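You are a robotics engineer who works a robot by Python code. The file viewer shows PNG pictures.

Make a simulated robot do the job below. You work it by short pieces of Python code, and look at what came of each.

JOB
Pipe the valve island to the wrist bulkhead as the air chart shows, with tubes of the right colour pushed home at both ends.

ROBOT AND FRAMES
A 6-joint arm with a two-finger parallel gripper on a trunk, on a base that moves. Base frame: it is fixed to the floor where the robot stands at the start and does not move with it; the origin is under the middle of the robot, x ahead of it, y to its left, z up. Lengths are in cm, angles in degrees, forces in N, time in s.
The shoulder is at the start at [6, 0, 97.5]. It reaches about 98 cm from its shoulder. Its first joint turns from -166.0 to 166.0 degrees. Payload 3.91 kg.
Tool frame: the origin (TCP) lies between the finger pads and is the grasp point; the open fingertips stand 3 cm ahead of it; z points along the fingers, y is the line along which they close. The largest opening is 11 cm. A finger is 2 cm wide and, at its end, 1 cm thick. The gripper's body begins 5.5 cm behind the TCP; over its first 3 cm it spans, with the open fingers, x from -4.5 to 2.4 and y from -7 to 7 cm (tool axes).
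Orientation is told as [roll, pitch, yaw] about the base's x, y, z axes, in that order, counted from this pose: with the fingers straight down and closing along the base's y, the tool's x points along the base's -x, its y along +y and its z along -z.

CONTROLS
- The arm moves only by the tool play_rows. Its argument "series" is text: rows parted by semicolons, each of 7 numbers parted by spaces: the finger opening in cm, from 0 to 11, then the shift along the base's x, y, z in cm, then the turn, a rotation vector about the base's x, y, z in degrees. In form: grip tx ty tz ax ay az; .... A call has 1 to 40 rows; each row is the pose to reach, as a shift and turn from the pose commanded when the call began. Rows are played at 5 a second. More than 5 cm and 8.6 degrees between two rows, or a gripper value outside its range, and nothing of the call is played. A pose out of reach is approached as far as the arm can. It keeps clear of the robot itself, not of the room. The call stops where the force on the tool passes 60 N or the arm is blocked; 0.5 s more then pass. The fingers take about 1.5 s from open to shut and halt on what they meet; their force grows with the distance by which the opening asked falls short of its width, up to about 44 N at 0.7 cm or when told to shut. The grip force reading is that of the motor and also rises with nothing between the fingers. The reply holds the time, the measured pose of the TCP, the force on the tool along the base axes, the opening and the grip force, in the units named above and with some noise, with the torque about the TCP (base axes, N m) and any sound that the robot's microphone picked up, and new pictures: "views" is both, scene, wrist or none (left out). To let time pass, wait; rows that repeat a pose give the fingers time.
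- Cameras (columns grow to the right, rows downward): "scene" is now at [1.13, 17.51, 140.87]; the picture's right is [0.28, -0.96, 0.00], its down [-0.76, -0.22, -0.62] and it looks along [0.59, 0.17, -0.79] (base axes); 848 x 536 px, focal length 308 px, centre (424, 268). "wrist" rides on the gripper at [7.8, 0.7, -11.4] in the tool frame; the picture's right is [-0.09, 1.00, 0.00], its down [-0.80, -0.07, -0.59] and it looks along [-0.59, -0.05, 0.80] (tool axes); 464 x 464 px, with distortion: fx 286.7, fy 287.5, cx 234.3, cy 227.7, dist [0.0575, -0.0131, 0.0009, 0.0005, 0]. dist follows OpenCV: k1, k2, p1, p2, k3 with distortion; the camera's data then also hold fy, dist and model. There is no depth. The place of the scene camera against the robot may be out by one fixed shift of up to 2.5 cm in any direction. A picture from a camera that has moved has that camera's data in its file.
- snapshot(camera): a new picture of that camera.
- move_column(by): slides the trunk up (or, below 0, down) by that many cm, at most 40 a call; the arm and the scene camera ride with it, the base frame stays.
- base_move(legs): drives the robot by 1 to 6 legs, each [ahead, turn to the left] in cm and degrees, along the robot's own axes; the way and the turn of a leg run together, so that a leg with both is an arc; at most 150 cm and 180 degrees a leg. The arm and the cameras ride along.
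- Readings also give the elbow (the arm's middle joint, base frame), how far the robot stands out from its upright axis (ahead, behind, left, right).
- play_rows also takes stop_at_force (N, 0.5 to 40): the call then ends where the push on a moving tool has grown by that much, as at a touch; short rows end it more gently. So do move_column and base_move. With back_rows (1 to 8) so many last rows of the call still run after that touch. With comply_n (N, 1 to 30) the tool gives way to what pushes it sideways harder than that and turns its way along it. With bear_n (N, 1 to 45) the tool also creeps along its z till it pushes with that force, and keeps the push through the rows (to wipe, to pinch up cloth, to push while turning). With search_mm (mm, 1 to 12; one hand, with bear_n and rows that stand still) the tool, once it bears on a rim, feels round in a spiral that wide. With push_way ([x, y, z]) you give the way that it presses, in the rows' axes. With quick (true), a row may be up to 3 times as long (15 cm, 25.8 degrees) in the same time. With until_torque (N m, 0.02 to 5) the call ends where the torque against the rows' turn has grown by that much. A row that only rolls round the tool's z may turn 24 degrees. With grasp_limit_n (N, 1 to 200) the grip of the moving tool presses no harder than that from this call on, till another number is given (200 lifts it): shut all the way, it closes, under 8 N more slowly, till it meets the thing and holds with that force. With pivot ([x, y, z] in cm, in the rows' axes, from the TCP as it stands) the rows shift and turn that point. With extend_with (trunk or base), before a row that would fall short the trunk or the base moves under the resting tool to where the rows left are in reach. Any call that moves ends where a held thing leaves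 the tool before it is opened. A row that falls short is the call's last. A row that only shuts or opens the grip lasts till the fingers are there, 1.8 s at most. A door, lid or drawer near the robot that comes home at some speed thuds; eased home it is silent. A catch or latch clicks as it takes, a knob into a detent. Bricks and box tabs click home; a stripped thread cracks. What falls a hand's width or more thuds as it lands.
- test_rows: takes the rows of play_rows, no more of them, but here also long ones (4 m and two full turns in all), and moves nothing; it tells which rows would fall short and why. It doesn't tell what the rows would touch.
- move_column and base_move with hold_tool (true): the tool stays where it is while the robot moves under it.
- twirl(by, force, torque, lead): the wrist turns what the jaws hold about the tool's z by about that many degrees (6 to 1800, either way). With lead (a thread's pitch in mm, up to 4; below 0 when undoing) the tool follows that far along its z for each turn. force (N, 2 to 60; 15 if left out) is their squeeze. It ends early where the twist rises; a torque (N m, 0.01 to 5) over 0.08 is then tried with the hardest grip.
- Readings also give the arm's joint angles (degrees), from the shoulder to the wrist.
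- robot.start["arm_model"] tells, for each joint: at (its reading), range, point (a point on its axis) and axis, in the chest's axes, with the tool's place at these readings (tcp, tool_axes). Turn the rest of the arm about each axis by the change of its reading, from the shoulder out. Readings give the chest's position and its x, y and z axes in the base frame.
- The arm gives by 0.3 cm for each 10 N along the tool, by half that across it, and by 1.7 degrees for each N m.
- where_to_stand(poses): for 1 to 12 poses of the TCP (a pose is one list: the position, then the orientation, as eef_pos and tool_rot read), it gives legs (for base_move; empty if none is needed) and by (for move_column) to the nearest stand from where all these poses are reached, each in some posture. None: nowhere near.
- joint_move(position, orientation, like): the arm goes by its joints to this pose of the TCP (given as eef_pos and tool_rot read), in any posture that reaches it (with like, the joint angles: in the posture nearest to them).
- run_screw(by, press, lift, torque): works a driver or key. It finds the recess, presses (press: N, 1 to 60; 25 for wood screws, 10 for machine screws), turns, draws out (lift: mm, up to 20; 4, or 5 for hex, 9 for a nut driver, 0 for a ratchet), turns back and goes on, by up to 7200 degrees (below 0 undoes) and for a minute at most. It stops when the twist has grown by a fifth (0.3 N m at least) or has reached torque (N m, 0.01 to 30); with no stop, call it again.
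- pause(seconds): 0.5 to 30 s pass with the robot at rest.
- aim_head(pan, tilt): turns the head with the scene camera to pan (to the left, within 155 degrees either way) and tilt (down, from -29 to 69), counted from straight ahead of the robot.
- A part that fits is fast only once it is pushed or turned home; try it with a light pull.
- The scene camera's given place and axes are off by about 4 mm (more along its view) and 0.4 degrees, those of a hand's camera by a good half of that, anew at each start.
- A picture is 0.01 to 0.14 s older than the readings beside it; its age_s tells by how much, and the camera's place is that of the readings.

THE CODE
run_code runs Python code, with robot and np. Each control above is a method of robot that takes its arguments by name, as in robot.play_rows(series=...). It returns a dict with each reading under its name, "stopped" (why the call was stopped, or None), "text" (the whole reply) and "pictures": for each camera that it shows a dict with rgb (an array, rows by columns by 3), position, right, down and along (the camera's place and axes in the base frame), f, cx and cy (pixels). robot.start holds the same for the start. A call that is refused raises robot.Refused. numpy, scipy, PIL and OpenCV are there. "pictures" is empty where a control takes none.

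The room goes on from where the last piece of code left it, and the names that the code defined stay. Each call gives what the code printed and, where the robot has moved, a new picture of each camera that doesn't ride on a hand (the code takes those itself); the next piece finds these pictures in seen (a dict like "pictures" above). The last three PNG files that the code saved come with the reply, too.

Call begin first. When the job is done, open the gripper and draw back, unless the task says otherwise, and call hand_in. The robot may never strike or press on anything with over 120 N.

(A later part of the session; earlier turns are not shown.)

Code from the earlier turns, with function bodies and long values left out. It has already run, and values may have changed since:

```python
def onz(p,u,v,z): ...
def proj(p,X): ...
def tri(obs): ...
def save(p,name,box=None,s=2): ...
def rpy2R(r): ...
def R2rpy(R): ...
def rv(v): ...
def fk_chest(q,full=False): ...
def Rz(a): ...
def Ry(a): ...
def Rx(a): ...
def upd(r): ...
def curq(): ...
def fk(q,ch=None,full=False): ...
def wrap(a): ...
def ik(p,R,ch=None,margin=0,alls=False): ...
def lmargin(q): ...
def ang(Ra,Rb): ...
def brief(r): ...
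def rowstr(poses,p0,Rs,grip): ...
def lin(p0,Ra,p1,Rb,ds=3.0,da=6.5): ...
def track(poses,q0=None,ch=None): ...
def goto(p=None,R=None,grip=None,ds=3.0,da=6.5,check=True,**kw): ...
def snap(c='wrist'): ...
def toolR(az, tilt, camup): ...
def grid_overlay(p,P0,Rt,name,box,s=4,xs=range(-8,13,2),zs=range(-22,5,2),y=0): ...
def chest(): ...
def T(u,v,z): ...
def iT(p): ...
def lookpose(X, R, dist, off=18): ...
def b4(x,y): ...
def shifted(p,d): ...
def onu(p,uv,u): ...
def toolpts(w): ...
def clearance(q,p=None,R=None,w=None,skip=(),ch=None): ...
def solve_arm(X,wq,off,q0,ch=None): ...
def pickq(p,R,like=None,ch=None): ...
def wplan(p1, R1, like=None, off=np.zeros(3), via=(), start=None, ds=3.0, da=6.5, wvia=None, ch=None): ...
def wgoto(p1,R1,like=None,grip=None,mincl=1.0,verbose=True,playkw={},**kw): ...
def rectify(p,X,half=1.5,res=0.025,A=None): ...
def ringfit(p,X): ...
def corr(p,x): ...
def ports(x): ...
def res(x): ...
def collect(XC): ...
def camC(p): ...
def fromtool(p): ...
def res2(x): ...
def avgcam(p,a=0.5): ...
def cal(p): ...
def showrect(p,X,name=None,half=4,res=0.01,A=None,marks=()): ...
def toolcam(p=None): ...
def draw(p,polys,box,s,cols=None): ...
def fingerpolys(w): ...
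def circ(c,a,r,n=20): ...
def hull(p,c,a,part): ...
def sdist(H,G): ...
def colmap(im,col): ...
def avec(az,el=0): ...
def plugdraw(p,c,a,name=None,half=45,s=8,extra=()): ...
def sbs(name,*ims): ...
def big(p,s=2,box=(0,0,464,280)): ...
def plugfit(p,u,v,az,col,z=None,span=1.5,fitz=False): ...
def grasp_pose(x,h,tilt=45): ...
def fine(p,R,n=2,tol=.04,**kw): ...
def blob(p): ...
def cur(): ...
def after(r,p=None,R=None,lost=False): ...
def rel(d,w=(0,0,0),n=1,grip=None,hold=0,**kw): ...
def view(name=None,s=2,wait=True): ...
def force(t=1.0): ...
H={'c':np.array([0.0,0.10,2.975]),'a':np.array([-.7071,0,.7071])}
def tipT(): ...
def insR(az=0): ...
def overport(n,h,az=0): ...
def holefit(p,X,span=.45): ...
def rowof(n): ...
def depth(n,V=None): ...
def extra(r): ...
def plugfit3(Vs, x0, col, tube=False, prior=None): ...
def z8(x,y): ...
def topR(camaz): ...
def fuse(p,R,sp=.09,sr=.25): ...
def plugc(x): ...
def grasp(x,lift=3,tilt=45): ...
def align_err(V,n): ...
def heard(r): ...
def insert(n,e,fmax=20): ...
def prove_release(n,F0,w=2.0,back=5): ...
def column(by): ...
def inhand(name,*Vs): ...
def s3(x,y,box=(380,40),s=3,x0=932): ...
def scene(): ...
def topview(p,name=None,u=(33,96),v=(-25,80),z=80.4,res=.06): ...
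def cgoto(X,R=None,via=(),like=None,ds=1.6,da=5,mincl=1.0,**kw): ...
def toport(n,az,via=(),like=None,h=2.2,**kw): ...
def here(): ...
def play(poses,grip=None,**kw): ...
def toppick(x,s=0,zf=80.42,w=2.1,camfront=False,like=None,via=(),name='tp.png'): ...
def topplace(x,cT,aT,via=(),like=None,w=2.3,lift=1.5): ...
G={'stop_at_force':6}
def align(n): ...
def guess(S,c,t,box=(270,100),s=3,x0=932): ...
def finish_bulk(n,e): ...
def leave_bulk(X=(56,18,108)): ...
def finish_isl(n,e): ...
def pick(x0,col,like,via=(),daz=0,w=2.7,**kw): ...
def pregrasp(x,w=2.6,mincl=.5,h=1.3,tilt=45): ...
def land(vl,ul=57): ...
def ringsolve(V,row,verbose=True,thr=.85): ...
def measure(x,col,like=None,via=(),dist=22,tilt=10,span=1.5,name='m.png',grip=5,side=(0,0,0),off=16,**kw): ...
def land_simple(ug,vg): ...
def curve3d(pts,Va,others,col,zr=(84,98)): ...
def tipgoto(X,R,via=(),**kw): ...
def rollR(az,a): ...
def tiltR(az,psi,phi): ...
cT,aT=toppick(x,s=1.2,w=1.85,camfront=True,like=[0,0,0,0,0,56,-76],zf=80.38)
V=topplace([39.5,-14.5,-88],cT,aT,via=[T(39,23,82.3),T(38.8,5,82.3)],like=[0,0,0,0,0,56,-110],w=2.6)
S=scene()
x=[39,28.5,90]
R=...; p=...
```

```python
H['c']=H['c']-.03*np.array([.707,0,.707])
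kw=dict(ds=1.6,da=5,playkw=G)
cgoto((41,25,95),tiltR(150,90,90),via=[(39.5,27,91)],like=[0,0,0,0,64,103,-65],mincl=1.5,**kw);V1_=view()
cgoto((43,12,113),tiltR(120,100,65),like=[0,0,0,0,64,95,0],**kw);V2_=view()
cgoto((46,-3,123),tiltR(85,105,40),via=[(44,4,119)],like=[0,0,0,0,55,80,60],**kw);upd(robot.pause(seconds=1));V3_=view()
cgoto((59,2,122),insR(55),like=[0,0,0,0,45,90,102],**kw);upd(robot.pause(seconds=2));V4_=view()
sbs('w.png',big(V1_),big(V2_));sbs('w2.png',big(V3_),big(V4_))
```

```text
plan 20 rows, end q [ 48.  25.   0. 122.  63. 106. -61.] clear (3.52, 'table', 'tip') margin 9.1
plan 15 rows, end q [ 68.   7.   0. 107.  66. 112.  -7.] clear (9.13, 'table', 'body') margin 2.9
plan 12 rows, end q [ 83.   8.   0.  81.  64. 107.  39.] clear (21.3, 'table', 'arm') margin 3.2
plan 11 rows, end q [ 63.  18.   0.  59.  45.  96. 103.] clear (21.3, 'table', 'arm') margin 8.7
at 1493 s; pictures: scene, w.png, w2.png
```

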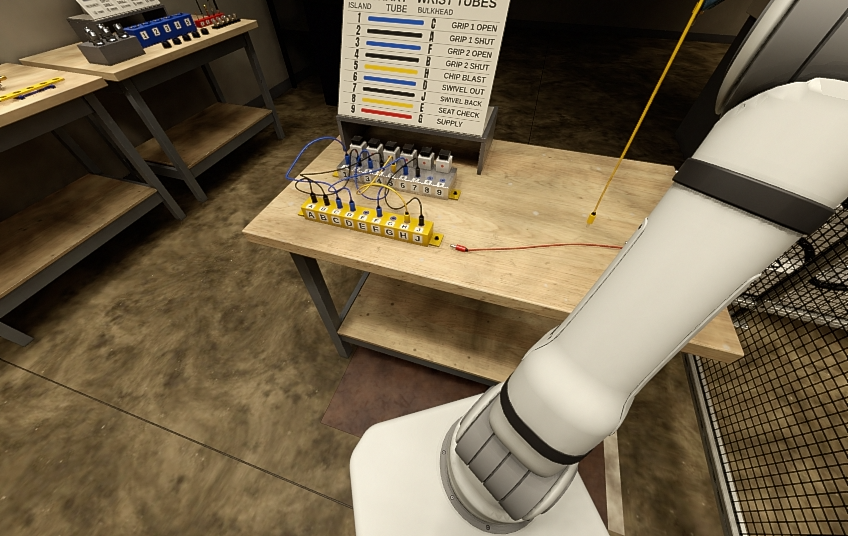

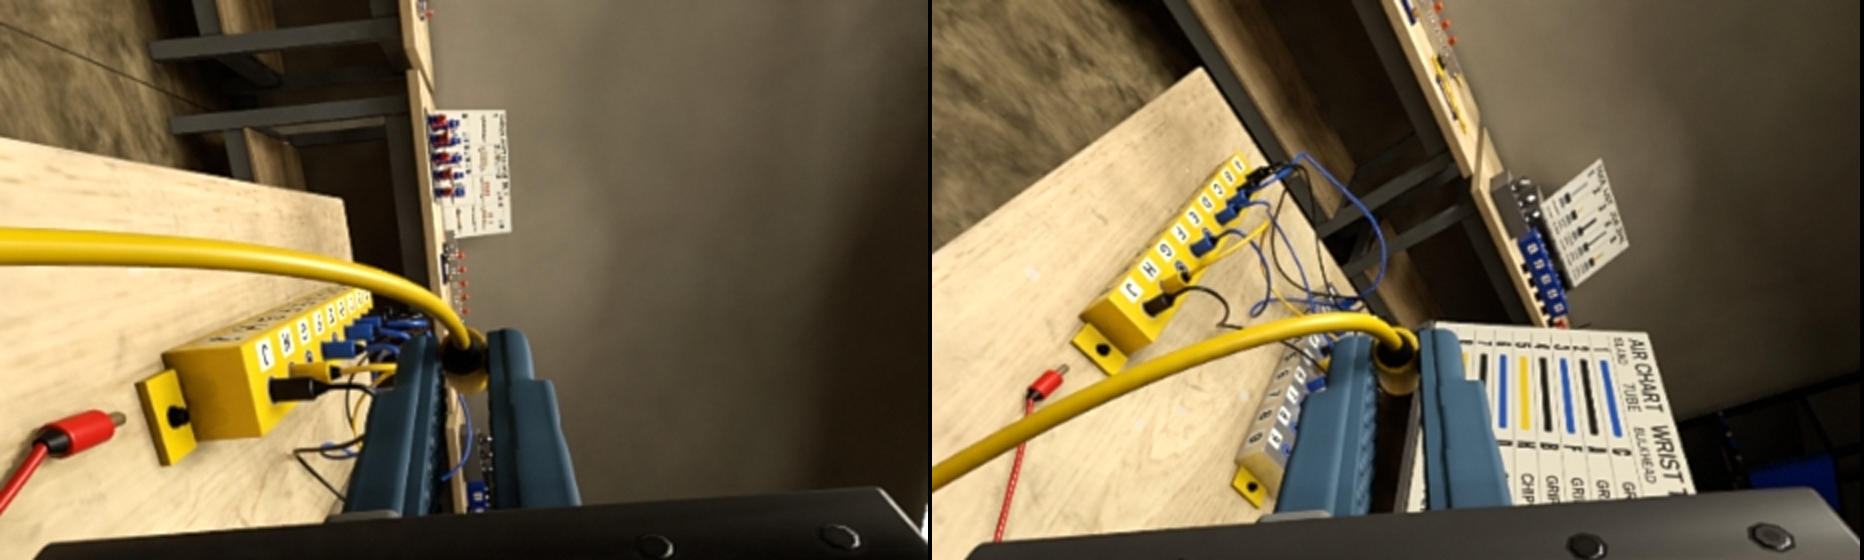

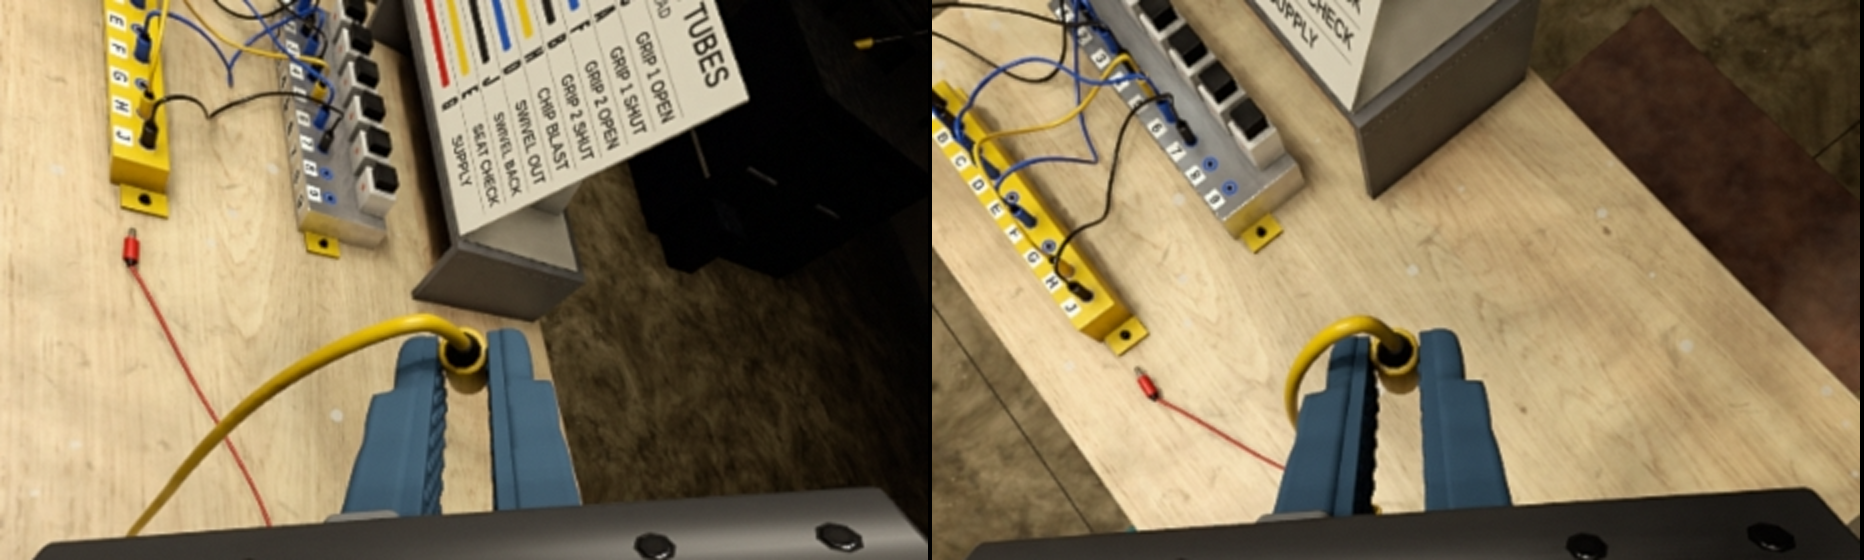

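```python
land_simple(62.5,5.7)
vk=41.85
e,V=toport('8',55,via=[(59.5,vk-8.5,95),(62,vk-4,90.5)],playkw=G);print(e)
```

```text
plan 6 rows, end q [ 57.  20.   0.  59.  44.  91. 105.] clear (21.29, 'table', 'arm') margin 19.8
plan 16 rows, end q [ 47.   7.   0.  87.  44.  72. 102.] clear (21.29, 'table', 'arm') margin 25.0
plan 15 rows, end q [ 30.   4.   0. 109.  50.  47.  98.] clear (16.32, 'valves', 'tip') margin 37.5
plan 15 rows, end q [ 16.  22.   0. 106.  64.  29.  90.] clear (2.08, 'valves', 'tip') margin 36.9
t=1513.0 p=[55.61, 47.88, 90.88] rot=[0.0, 45.2, -117.6] F=[0.1, 0.1, 0.8] mF=None T=[-0.01, 0.03, 0.02] w=1.14 gf=43.6 q=[16.0, 21.8, 0.0, 106.6, 64.8, 29.2, 89.1] stop=None
no rings
by rings [ 0.01 -0.03 -2.25] by hole (array([ 0.03, -0.11, -2.25]), 0.95)
no rings
by rings [-0.04  0.04 -2.25] by hole (array([-0.02, -0.01, -2.25]), 0.95)
[-0.01 -0.01 -2.25]
at 1515 s; pictures: scene, s.png, r.png
```

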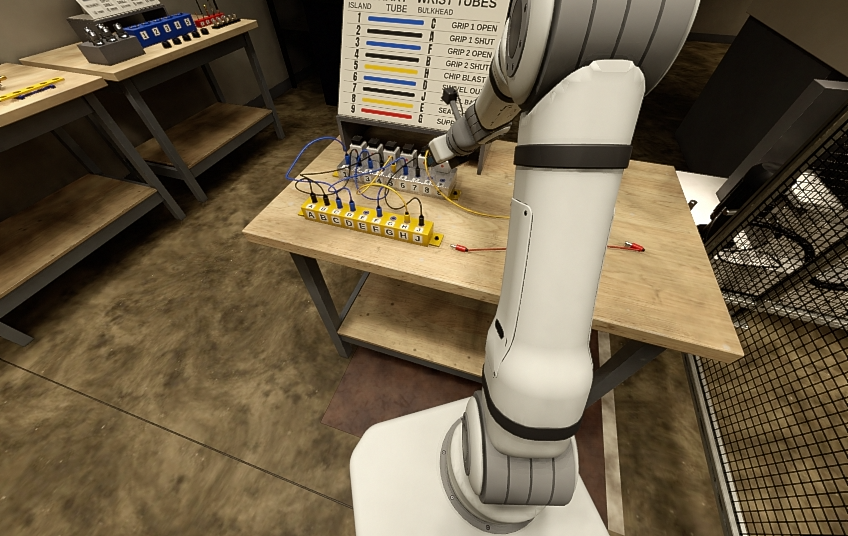

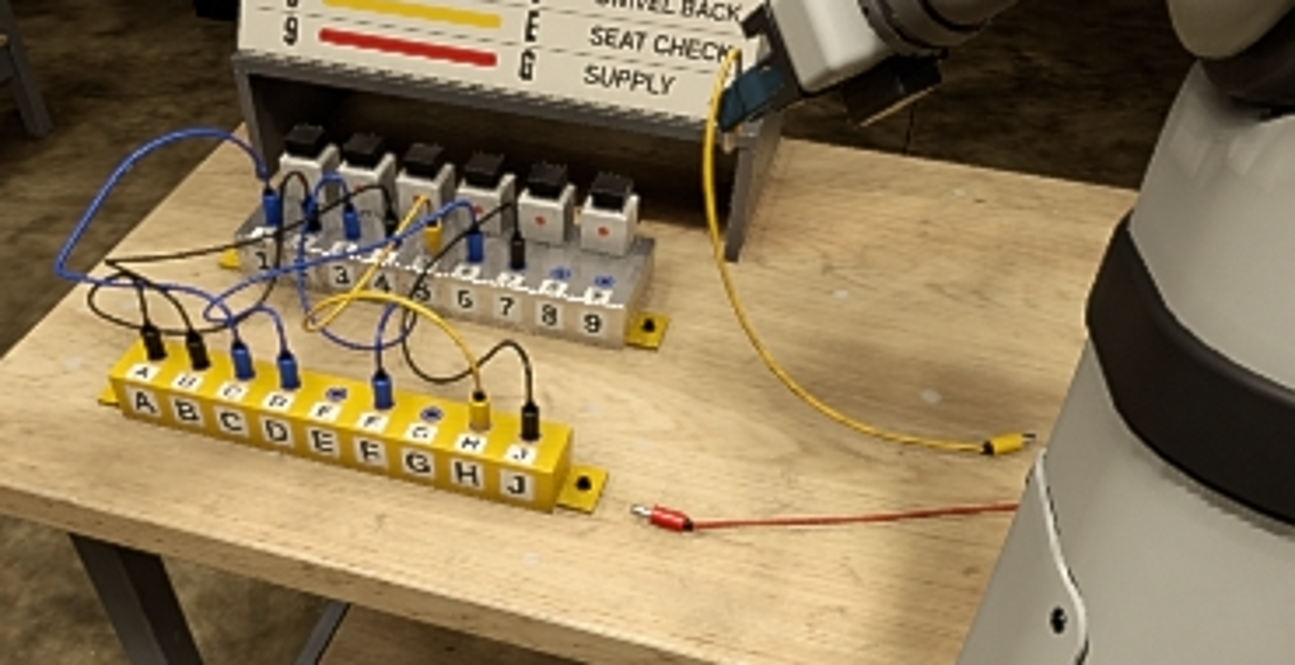

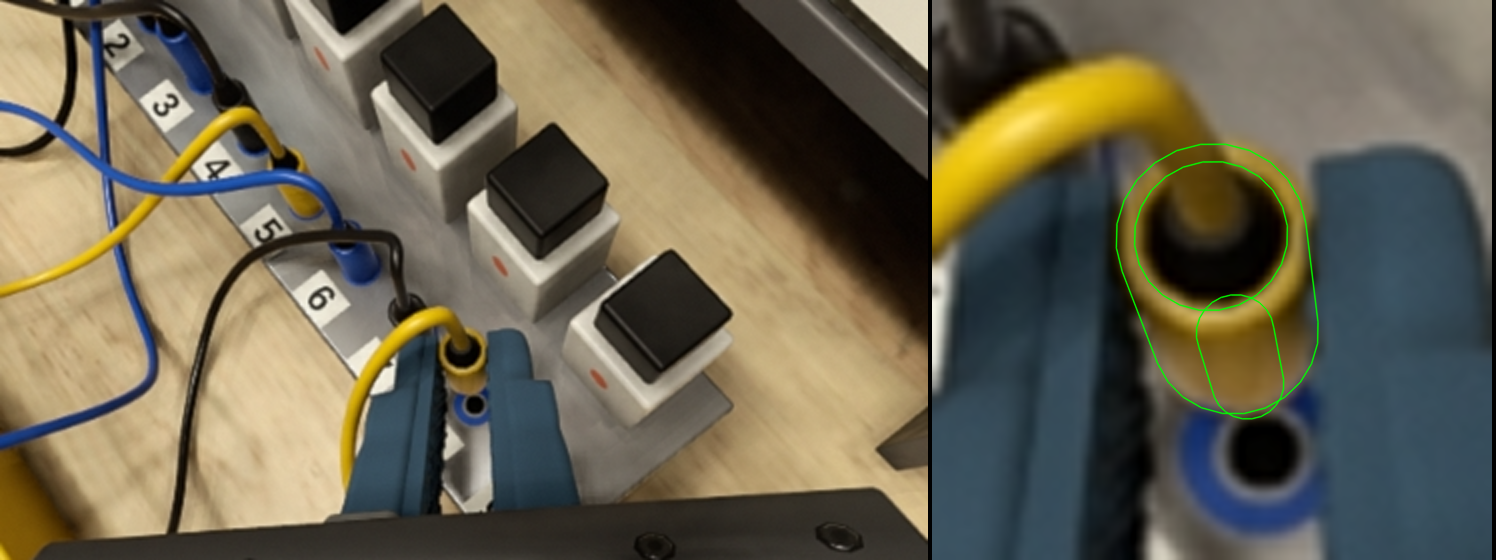

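```python
S=finish_isl('8',e)
```

```text
0.10:[-0.1, -0.4, -0.1] | -0.05:[-0.5, -0.0, -0.3] | -0.20:[-1.5, -2.0, 1.5] | -0.35:[-0.6, -0.6, 2.4] | -0.50:[-0.2, -0.7, 3.6] | -0.65:[-0.2, -0.4, 5.0] | -0.80:[0.9, 0.7, 3.3] | -1.02:[0.4, 0.1, 7.0] | -1.24:[-0.2, 0.3, 9.3] | -1.46:[-0.3, 0.8, 12.8] | -1.68:[-0.1, 0.6, 10.3] heard: snap | -1.90:[-0.1, 0.9, 12.7] | -2.12:[-0.2, 1.0, 17.3] | -2.34:[0.4, 1.6, 21.4]
True
pull [-0.77 -1.11 -4.96] depth None []
rest [-1.65 -0.95  0.06]
back [-0.6, -1.1, -0.2] None []
plan 11 rows, end q [ 42.   7.   0. 113.  54.  52.  83.] clear (3.49, 'valves', 'tip') margin 33.9
at 1545 s; pictures: scene, r.png
```

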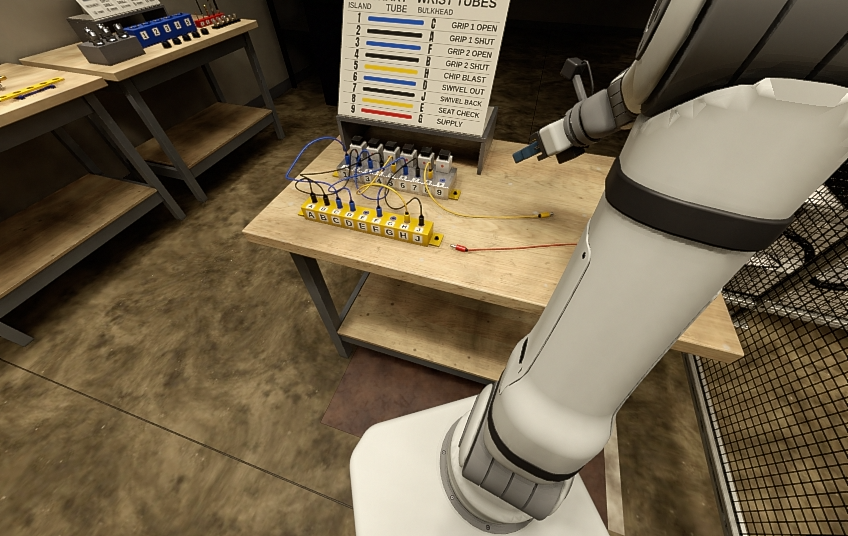

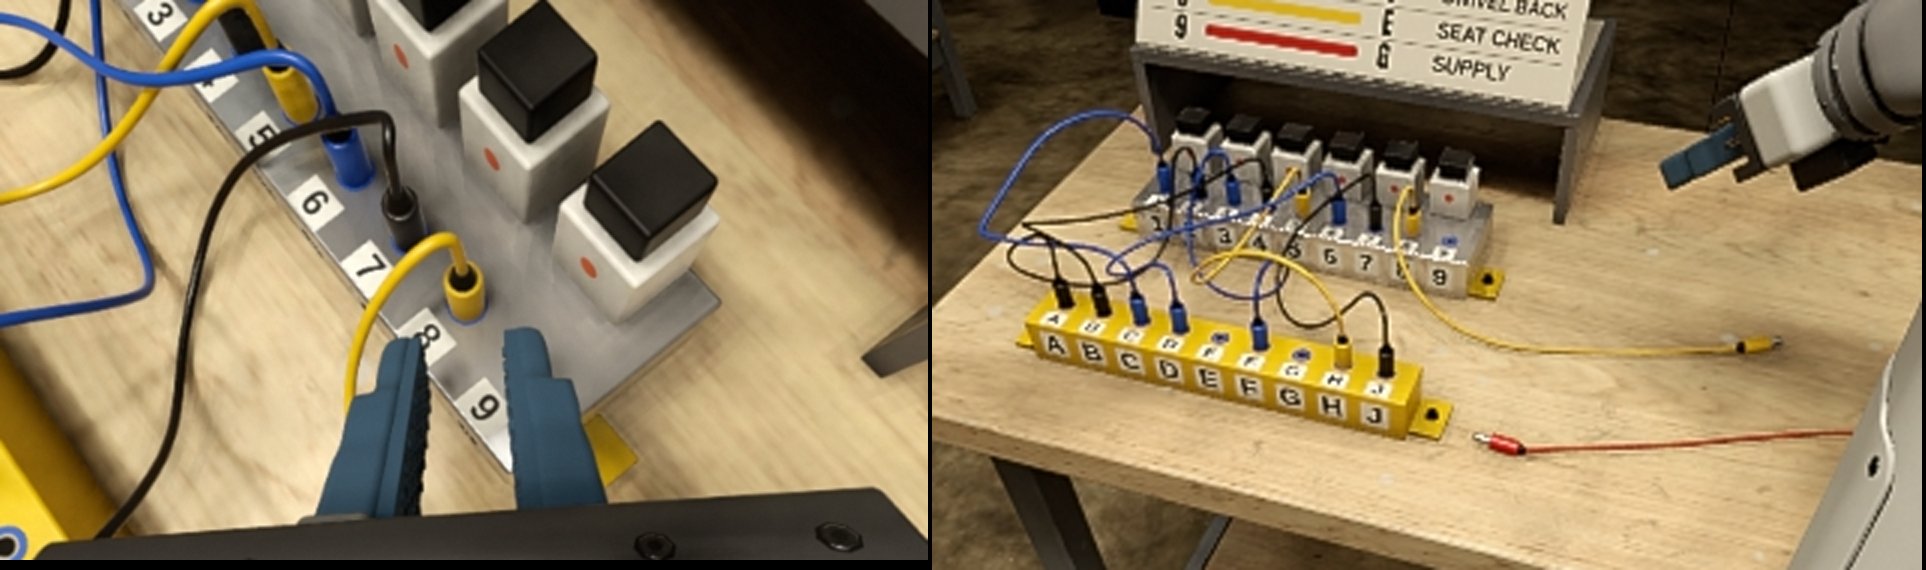

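```python
x0=guess(S,(1756,345),(1783,342));print(x0)
pick(x0,'yellow',[0,0,0,0,0,50,110],via=[T(58,17,98)])
```

```text
[ 60.82  11.18 -63.18]
plan 13 rows, end q [ 31.  23.   0.  97. -11.  57.  70.] clear (6.61, 'table', 'tip') margin 36.6
fit [ 60.87  11.53 -63.22] 0.95
(3.42, 'table', 'cam')
plan 7 rows, end q [ 18.  27.   0. 110. -62.  51. 122.] clear (1.3, 'table', 'tip') margin 36.6
touch at -0.1 F 3.2
width 1.14 gf 44.5 F [0.47, 0.71, 0.94]
in hand [0.06 0.1  2.92] [-0.71  0.    0.71] s 0.61
width 1.14 ['stops so far: 1, the hardest at 64 N']
at 1560 s; pictures: scene, m.png, p.png, i.png
```

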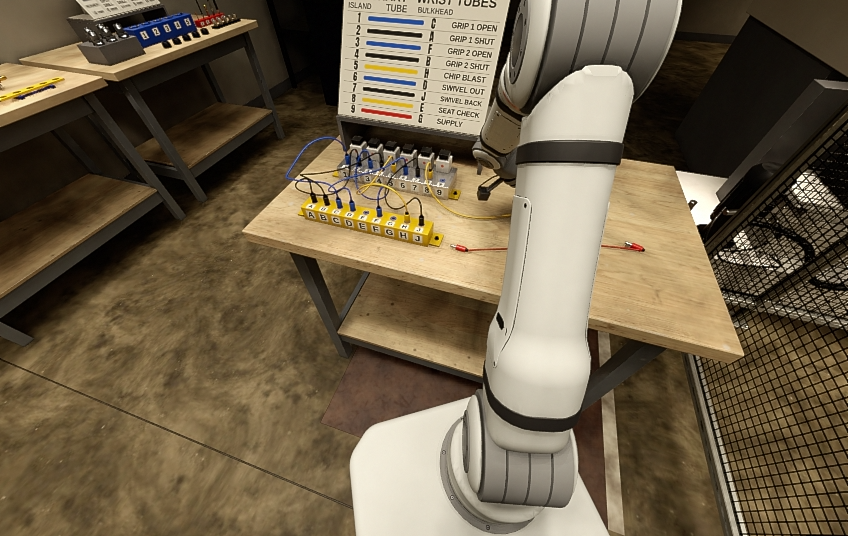

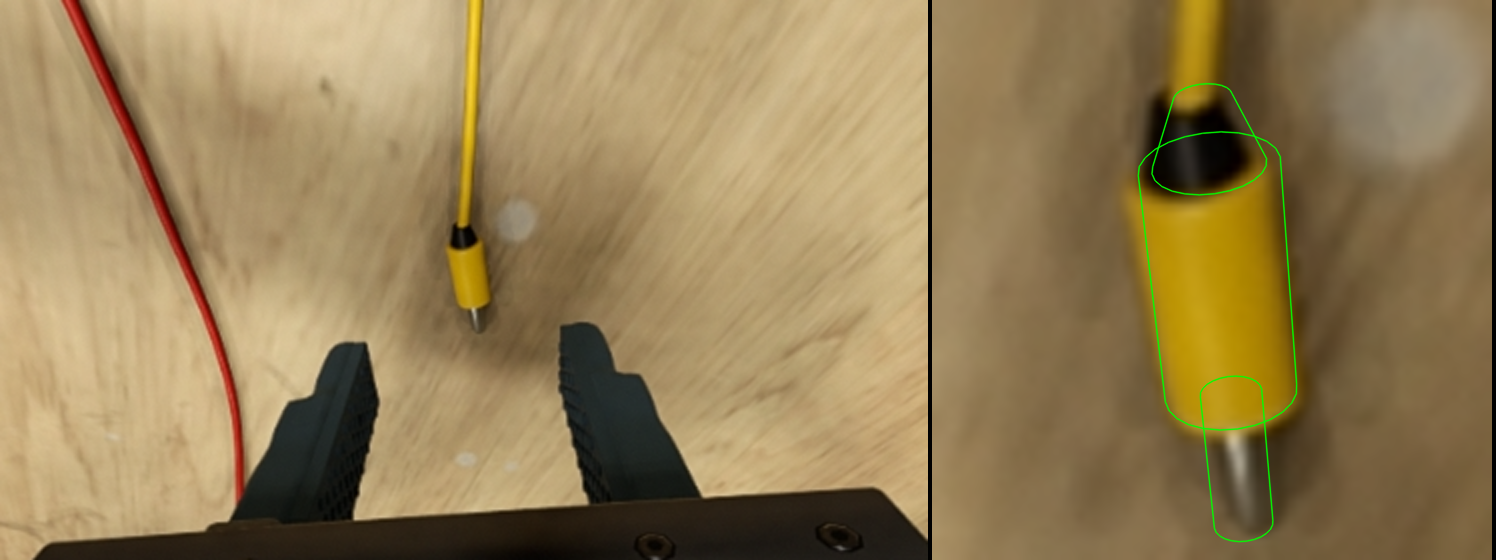

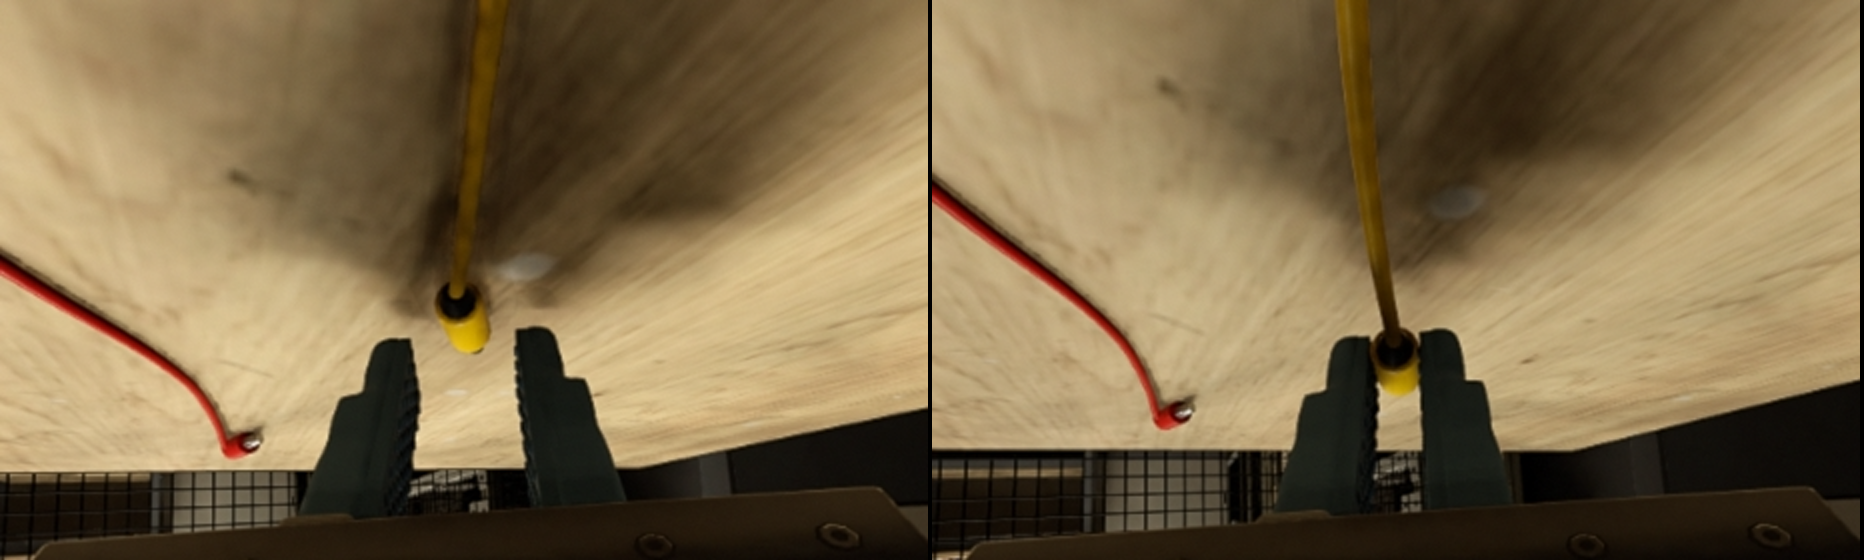

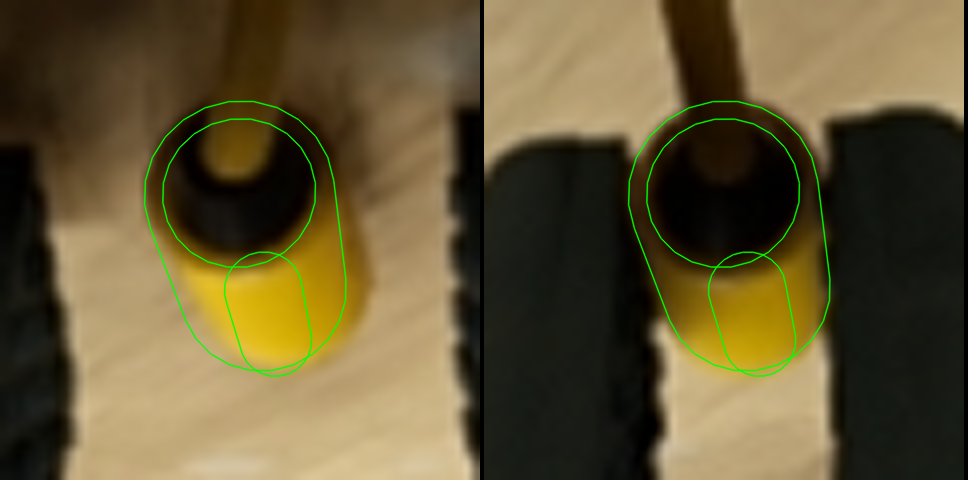

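```python
cgoto((46,40,109),insR(0),via=[(60,15,92),(55,23,103)],like=[0,0,0,0,120,-45,80],ds=2,playkw=G);V1_=view()
cgoto((43,53,105),insR(0),like=[0,0,0,0,120,-45,90],ds=1.6,playkw=G);V2_=view();S1=scene()
sbs('w.png',big(V1_),big(V2_))
```

```text
plan 36 rows, end q [-15.  -8.   0. 110. 139. -52.  66.] clear (3.7, 'table', 'tip') margin 13.1
plan 9 rows, end q [-29.   6.   0. 101. 133. -58.  83.] clear (20.19, 'bulk', 'tip') margin 26.0
at 1585 s; pictures: scene, w.png
```

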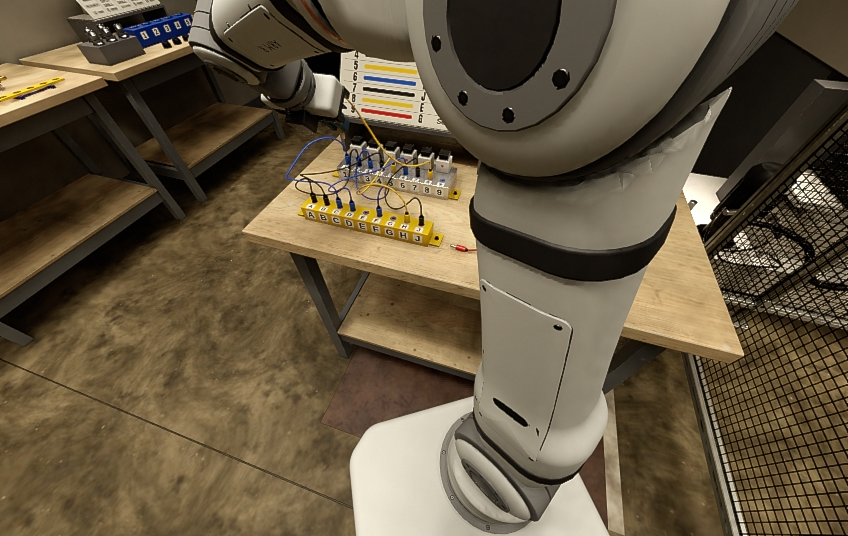

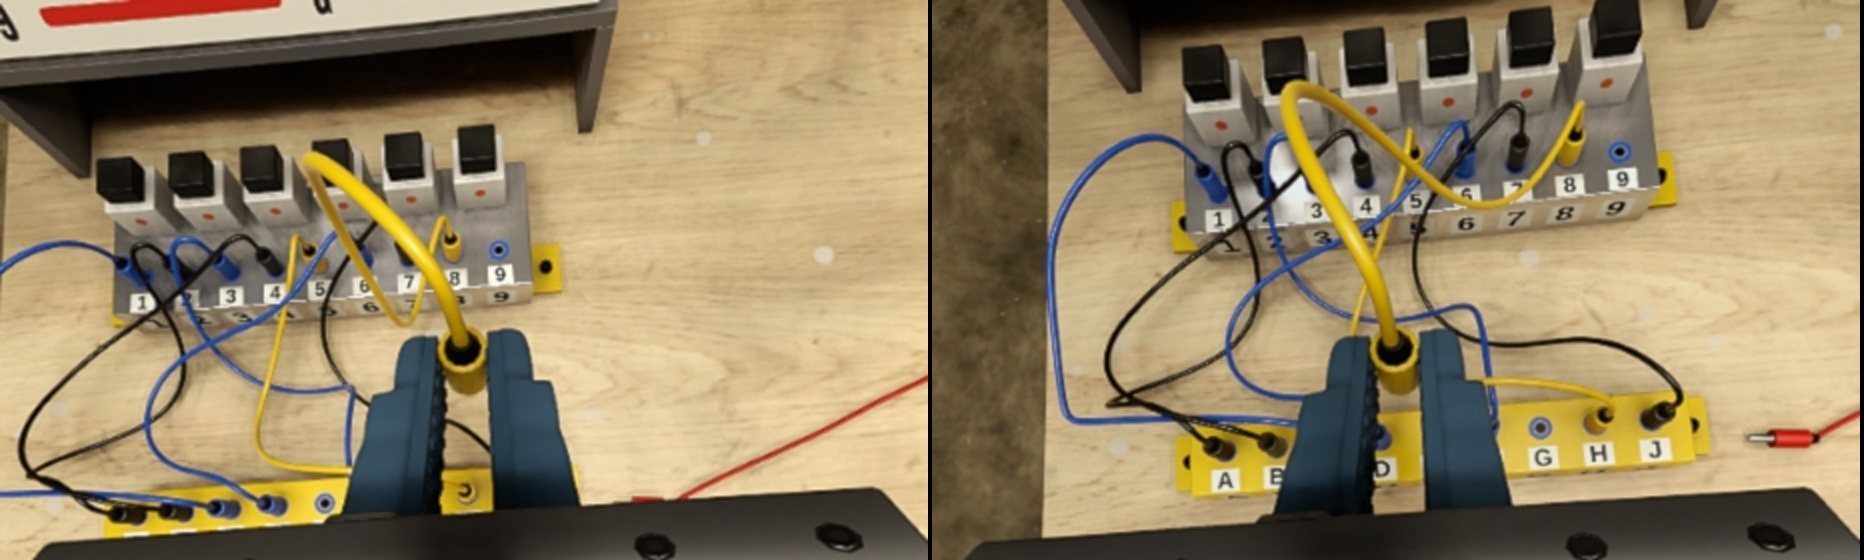

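```python
cgoto((41.8,52.06,94),via=[(41.8,52.3,100)],ds=1.4,playkw=G);V1_=view('w.png')
e,V=toport('E',0,via=[(42,52.06,90)],playkw=G);print(e)
```

```text
plan 9 rows, end q [-30.   9.   0. 115. 123. -48. 100.] clear (9.2, 'bulk', 'tip') margin 32.0
plan 6 rows, end q [-27.  15.   0. 117. 115. -42. 107.] clear (3.94, 'bulk', 'tip') margin 29.4
t=1593.3 p=[35.53, 57.25, 90.84] rot=[0.3, 45.0, -172.2] F=[-1.2, -0.6, 0.2] mF=None T=[0.0, 0.0, -0.03] w=1.14 gf=43.8 q=[-26.6, 15.2, 0.0, 116.6, 115.2, -42.3, 107.3] stop=None
no rings
by rings [-0.04 -0.02 -2.23] by hole (array([-0.04, -0.01, -2.23]), 0.94)
[-0.02 -0.01 -2.23]
at 1594 s; pictures: scene, w.png, r.png
```

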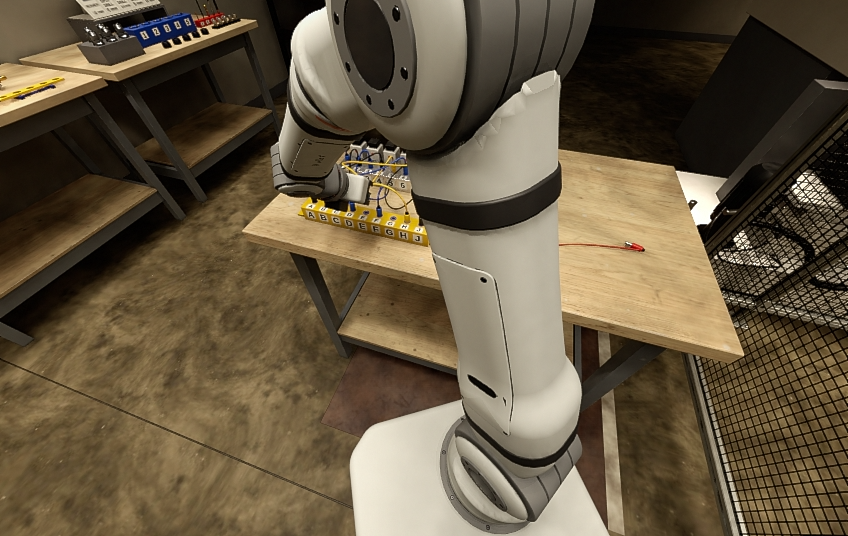

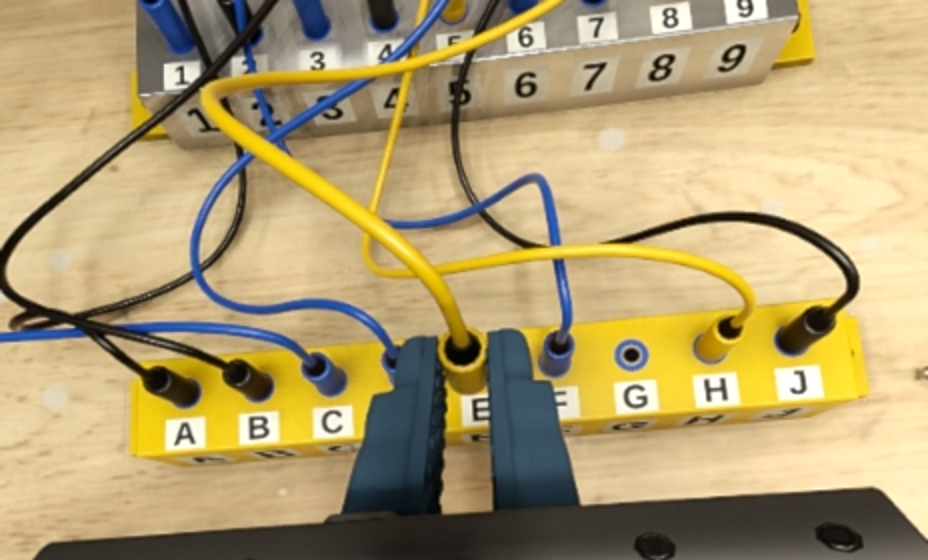

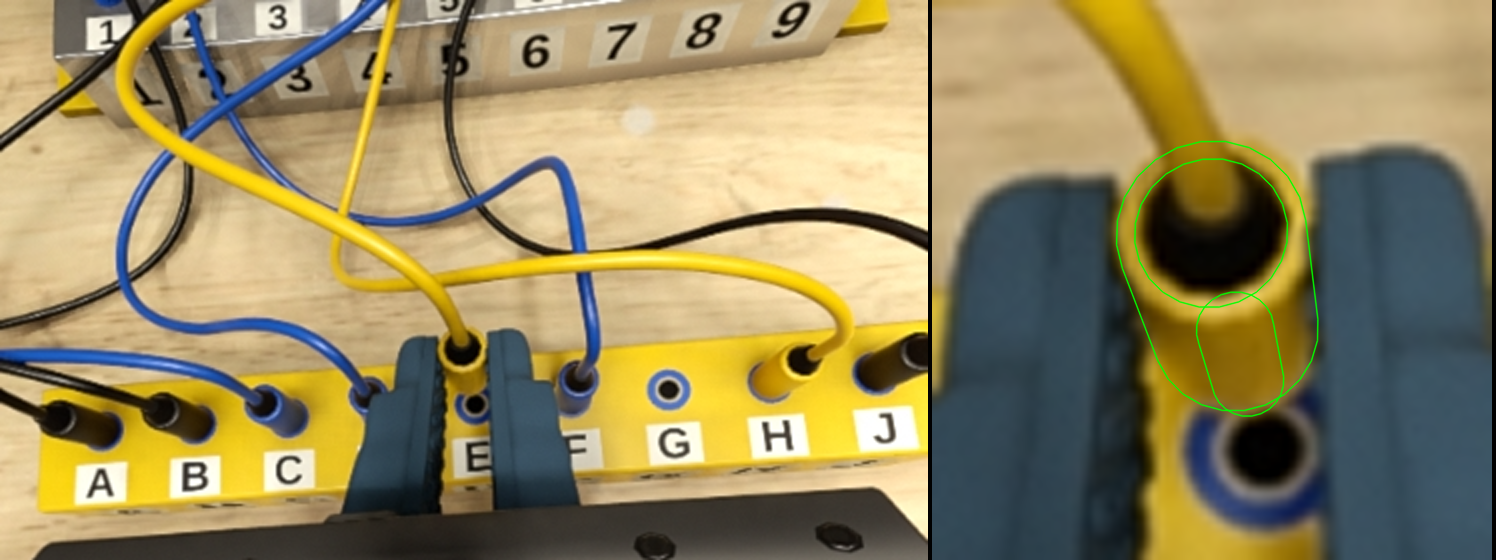

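```python
finish_bulk('E',e)
```

```text
0.10:[-0.3, 0.1, -0.2] | -0.05:[-0.1, 0.0, -0.2] | -0.20:[-0.4, -0.2, -0.2] | -0.35:[-0.2, -0.4, 0.4] | -0.50:[0.1, -0.4, 2.2] | -0.65:[-1.4, -1.1, 3.7] | -0.80:[0.4, -0.6, 4.6] | -1.02:[-0.3, 0.0, 5.0] | -1.24:[-0.0, -0.5, 6.8] | -1.46:[-0.1, -1.1, 9.1] | -1.68:[0.2, -1.3, 12.8] | -1.90:[0.4, -1.5, 9.5] heard: snap | -2.12:[0.3, -1.8, 13.4] | -2.34:[1.1, -1.5, 18.6]
True
pull [-0.88 -0.51 -3.03] depth None []
rest [-0.73 -0.81  1.84]
back [-0.5, 0.6, -0.3] None []
plan 9 rows, end q [-38.   1.   0. 110. 131. -62.  93.] clear (5.4, 'bulk', 'tip') margin 27.3
at 1621 s; pictures: scene, r.png
```

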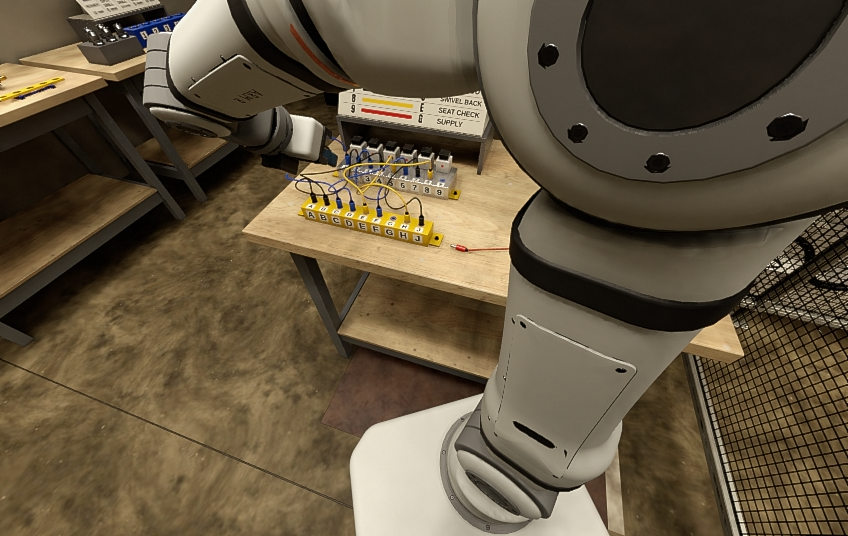

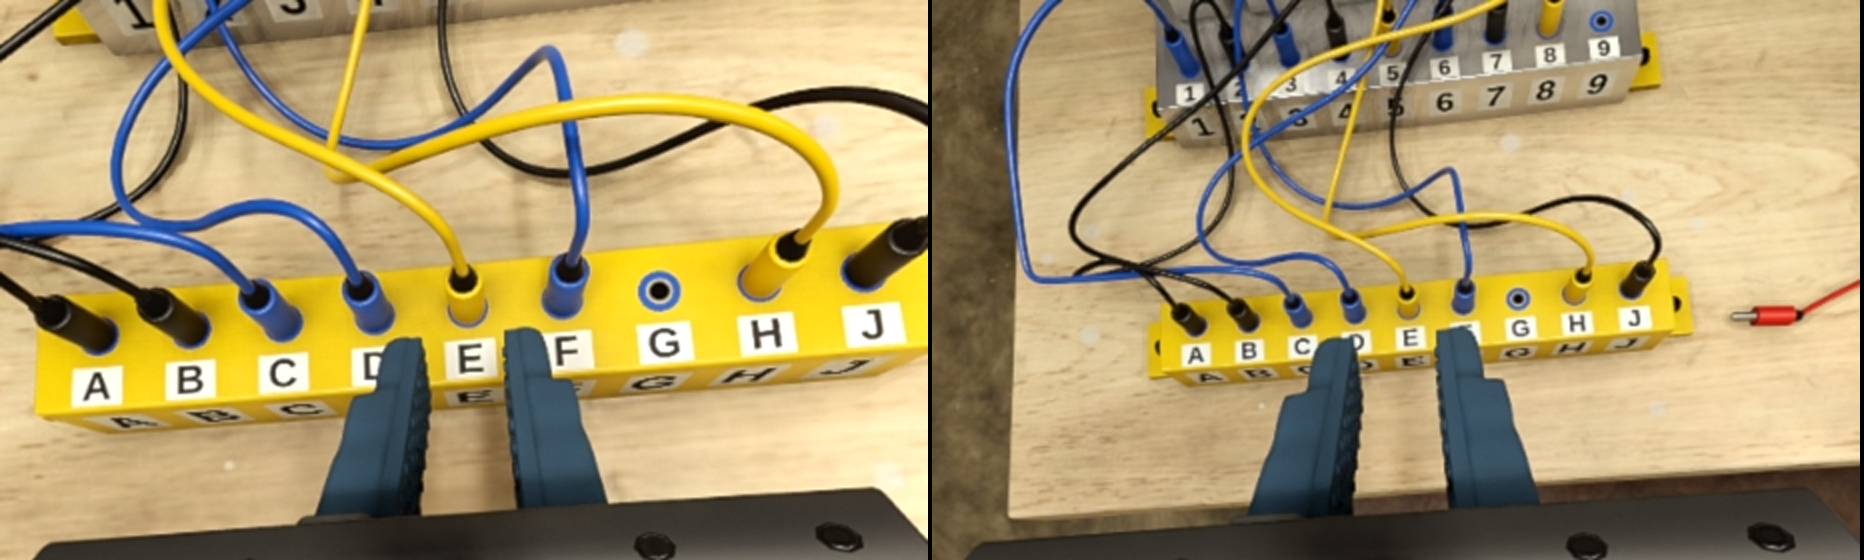

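```python
leave_bulk((48,20,106))
pick([43.25,28.8,92],'red',[0,0,0,0,10,50,-90],via=[T(45,22,100)],w=2.7,off=12,playkw=G)
print(curq(),here())
```

```text
plan 36 rows, end q [ 24.   1.   0. 100.  -1.  75.   8.] clear (19.35, 'bulk', 'tip') margin 14.9
plan 15 rows, end q [ 20.   6.   0. 123.  13.  51. -88.] clear (5.79, 'table', 'tip') margin 24.4
fit [43.27 28.73 92.57] 0.87
(3.41, 'table', 'cam')
plan 7 rows, end q [  35.   16.    0.  129.   57.   57. -138.] clear (1.3, 'table', 'tip') margin 17.6
touch at -0.07 F 3.6
width 1.1 gf 44.4 F [0.37, -0.28, 0.71]
in hand [0.08 0.1  2.89] [-0.71  0.    0.71] s 0.57
width 1.1 ['stops so far: 1, the hardest at 64 N']
[  35.6   14.1    0.   128.5   55.5   58.7 -134.9] [43.31 28.66 83.69]
at 1649 s; pictures: scene, m.png, p.png, i.png
```

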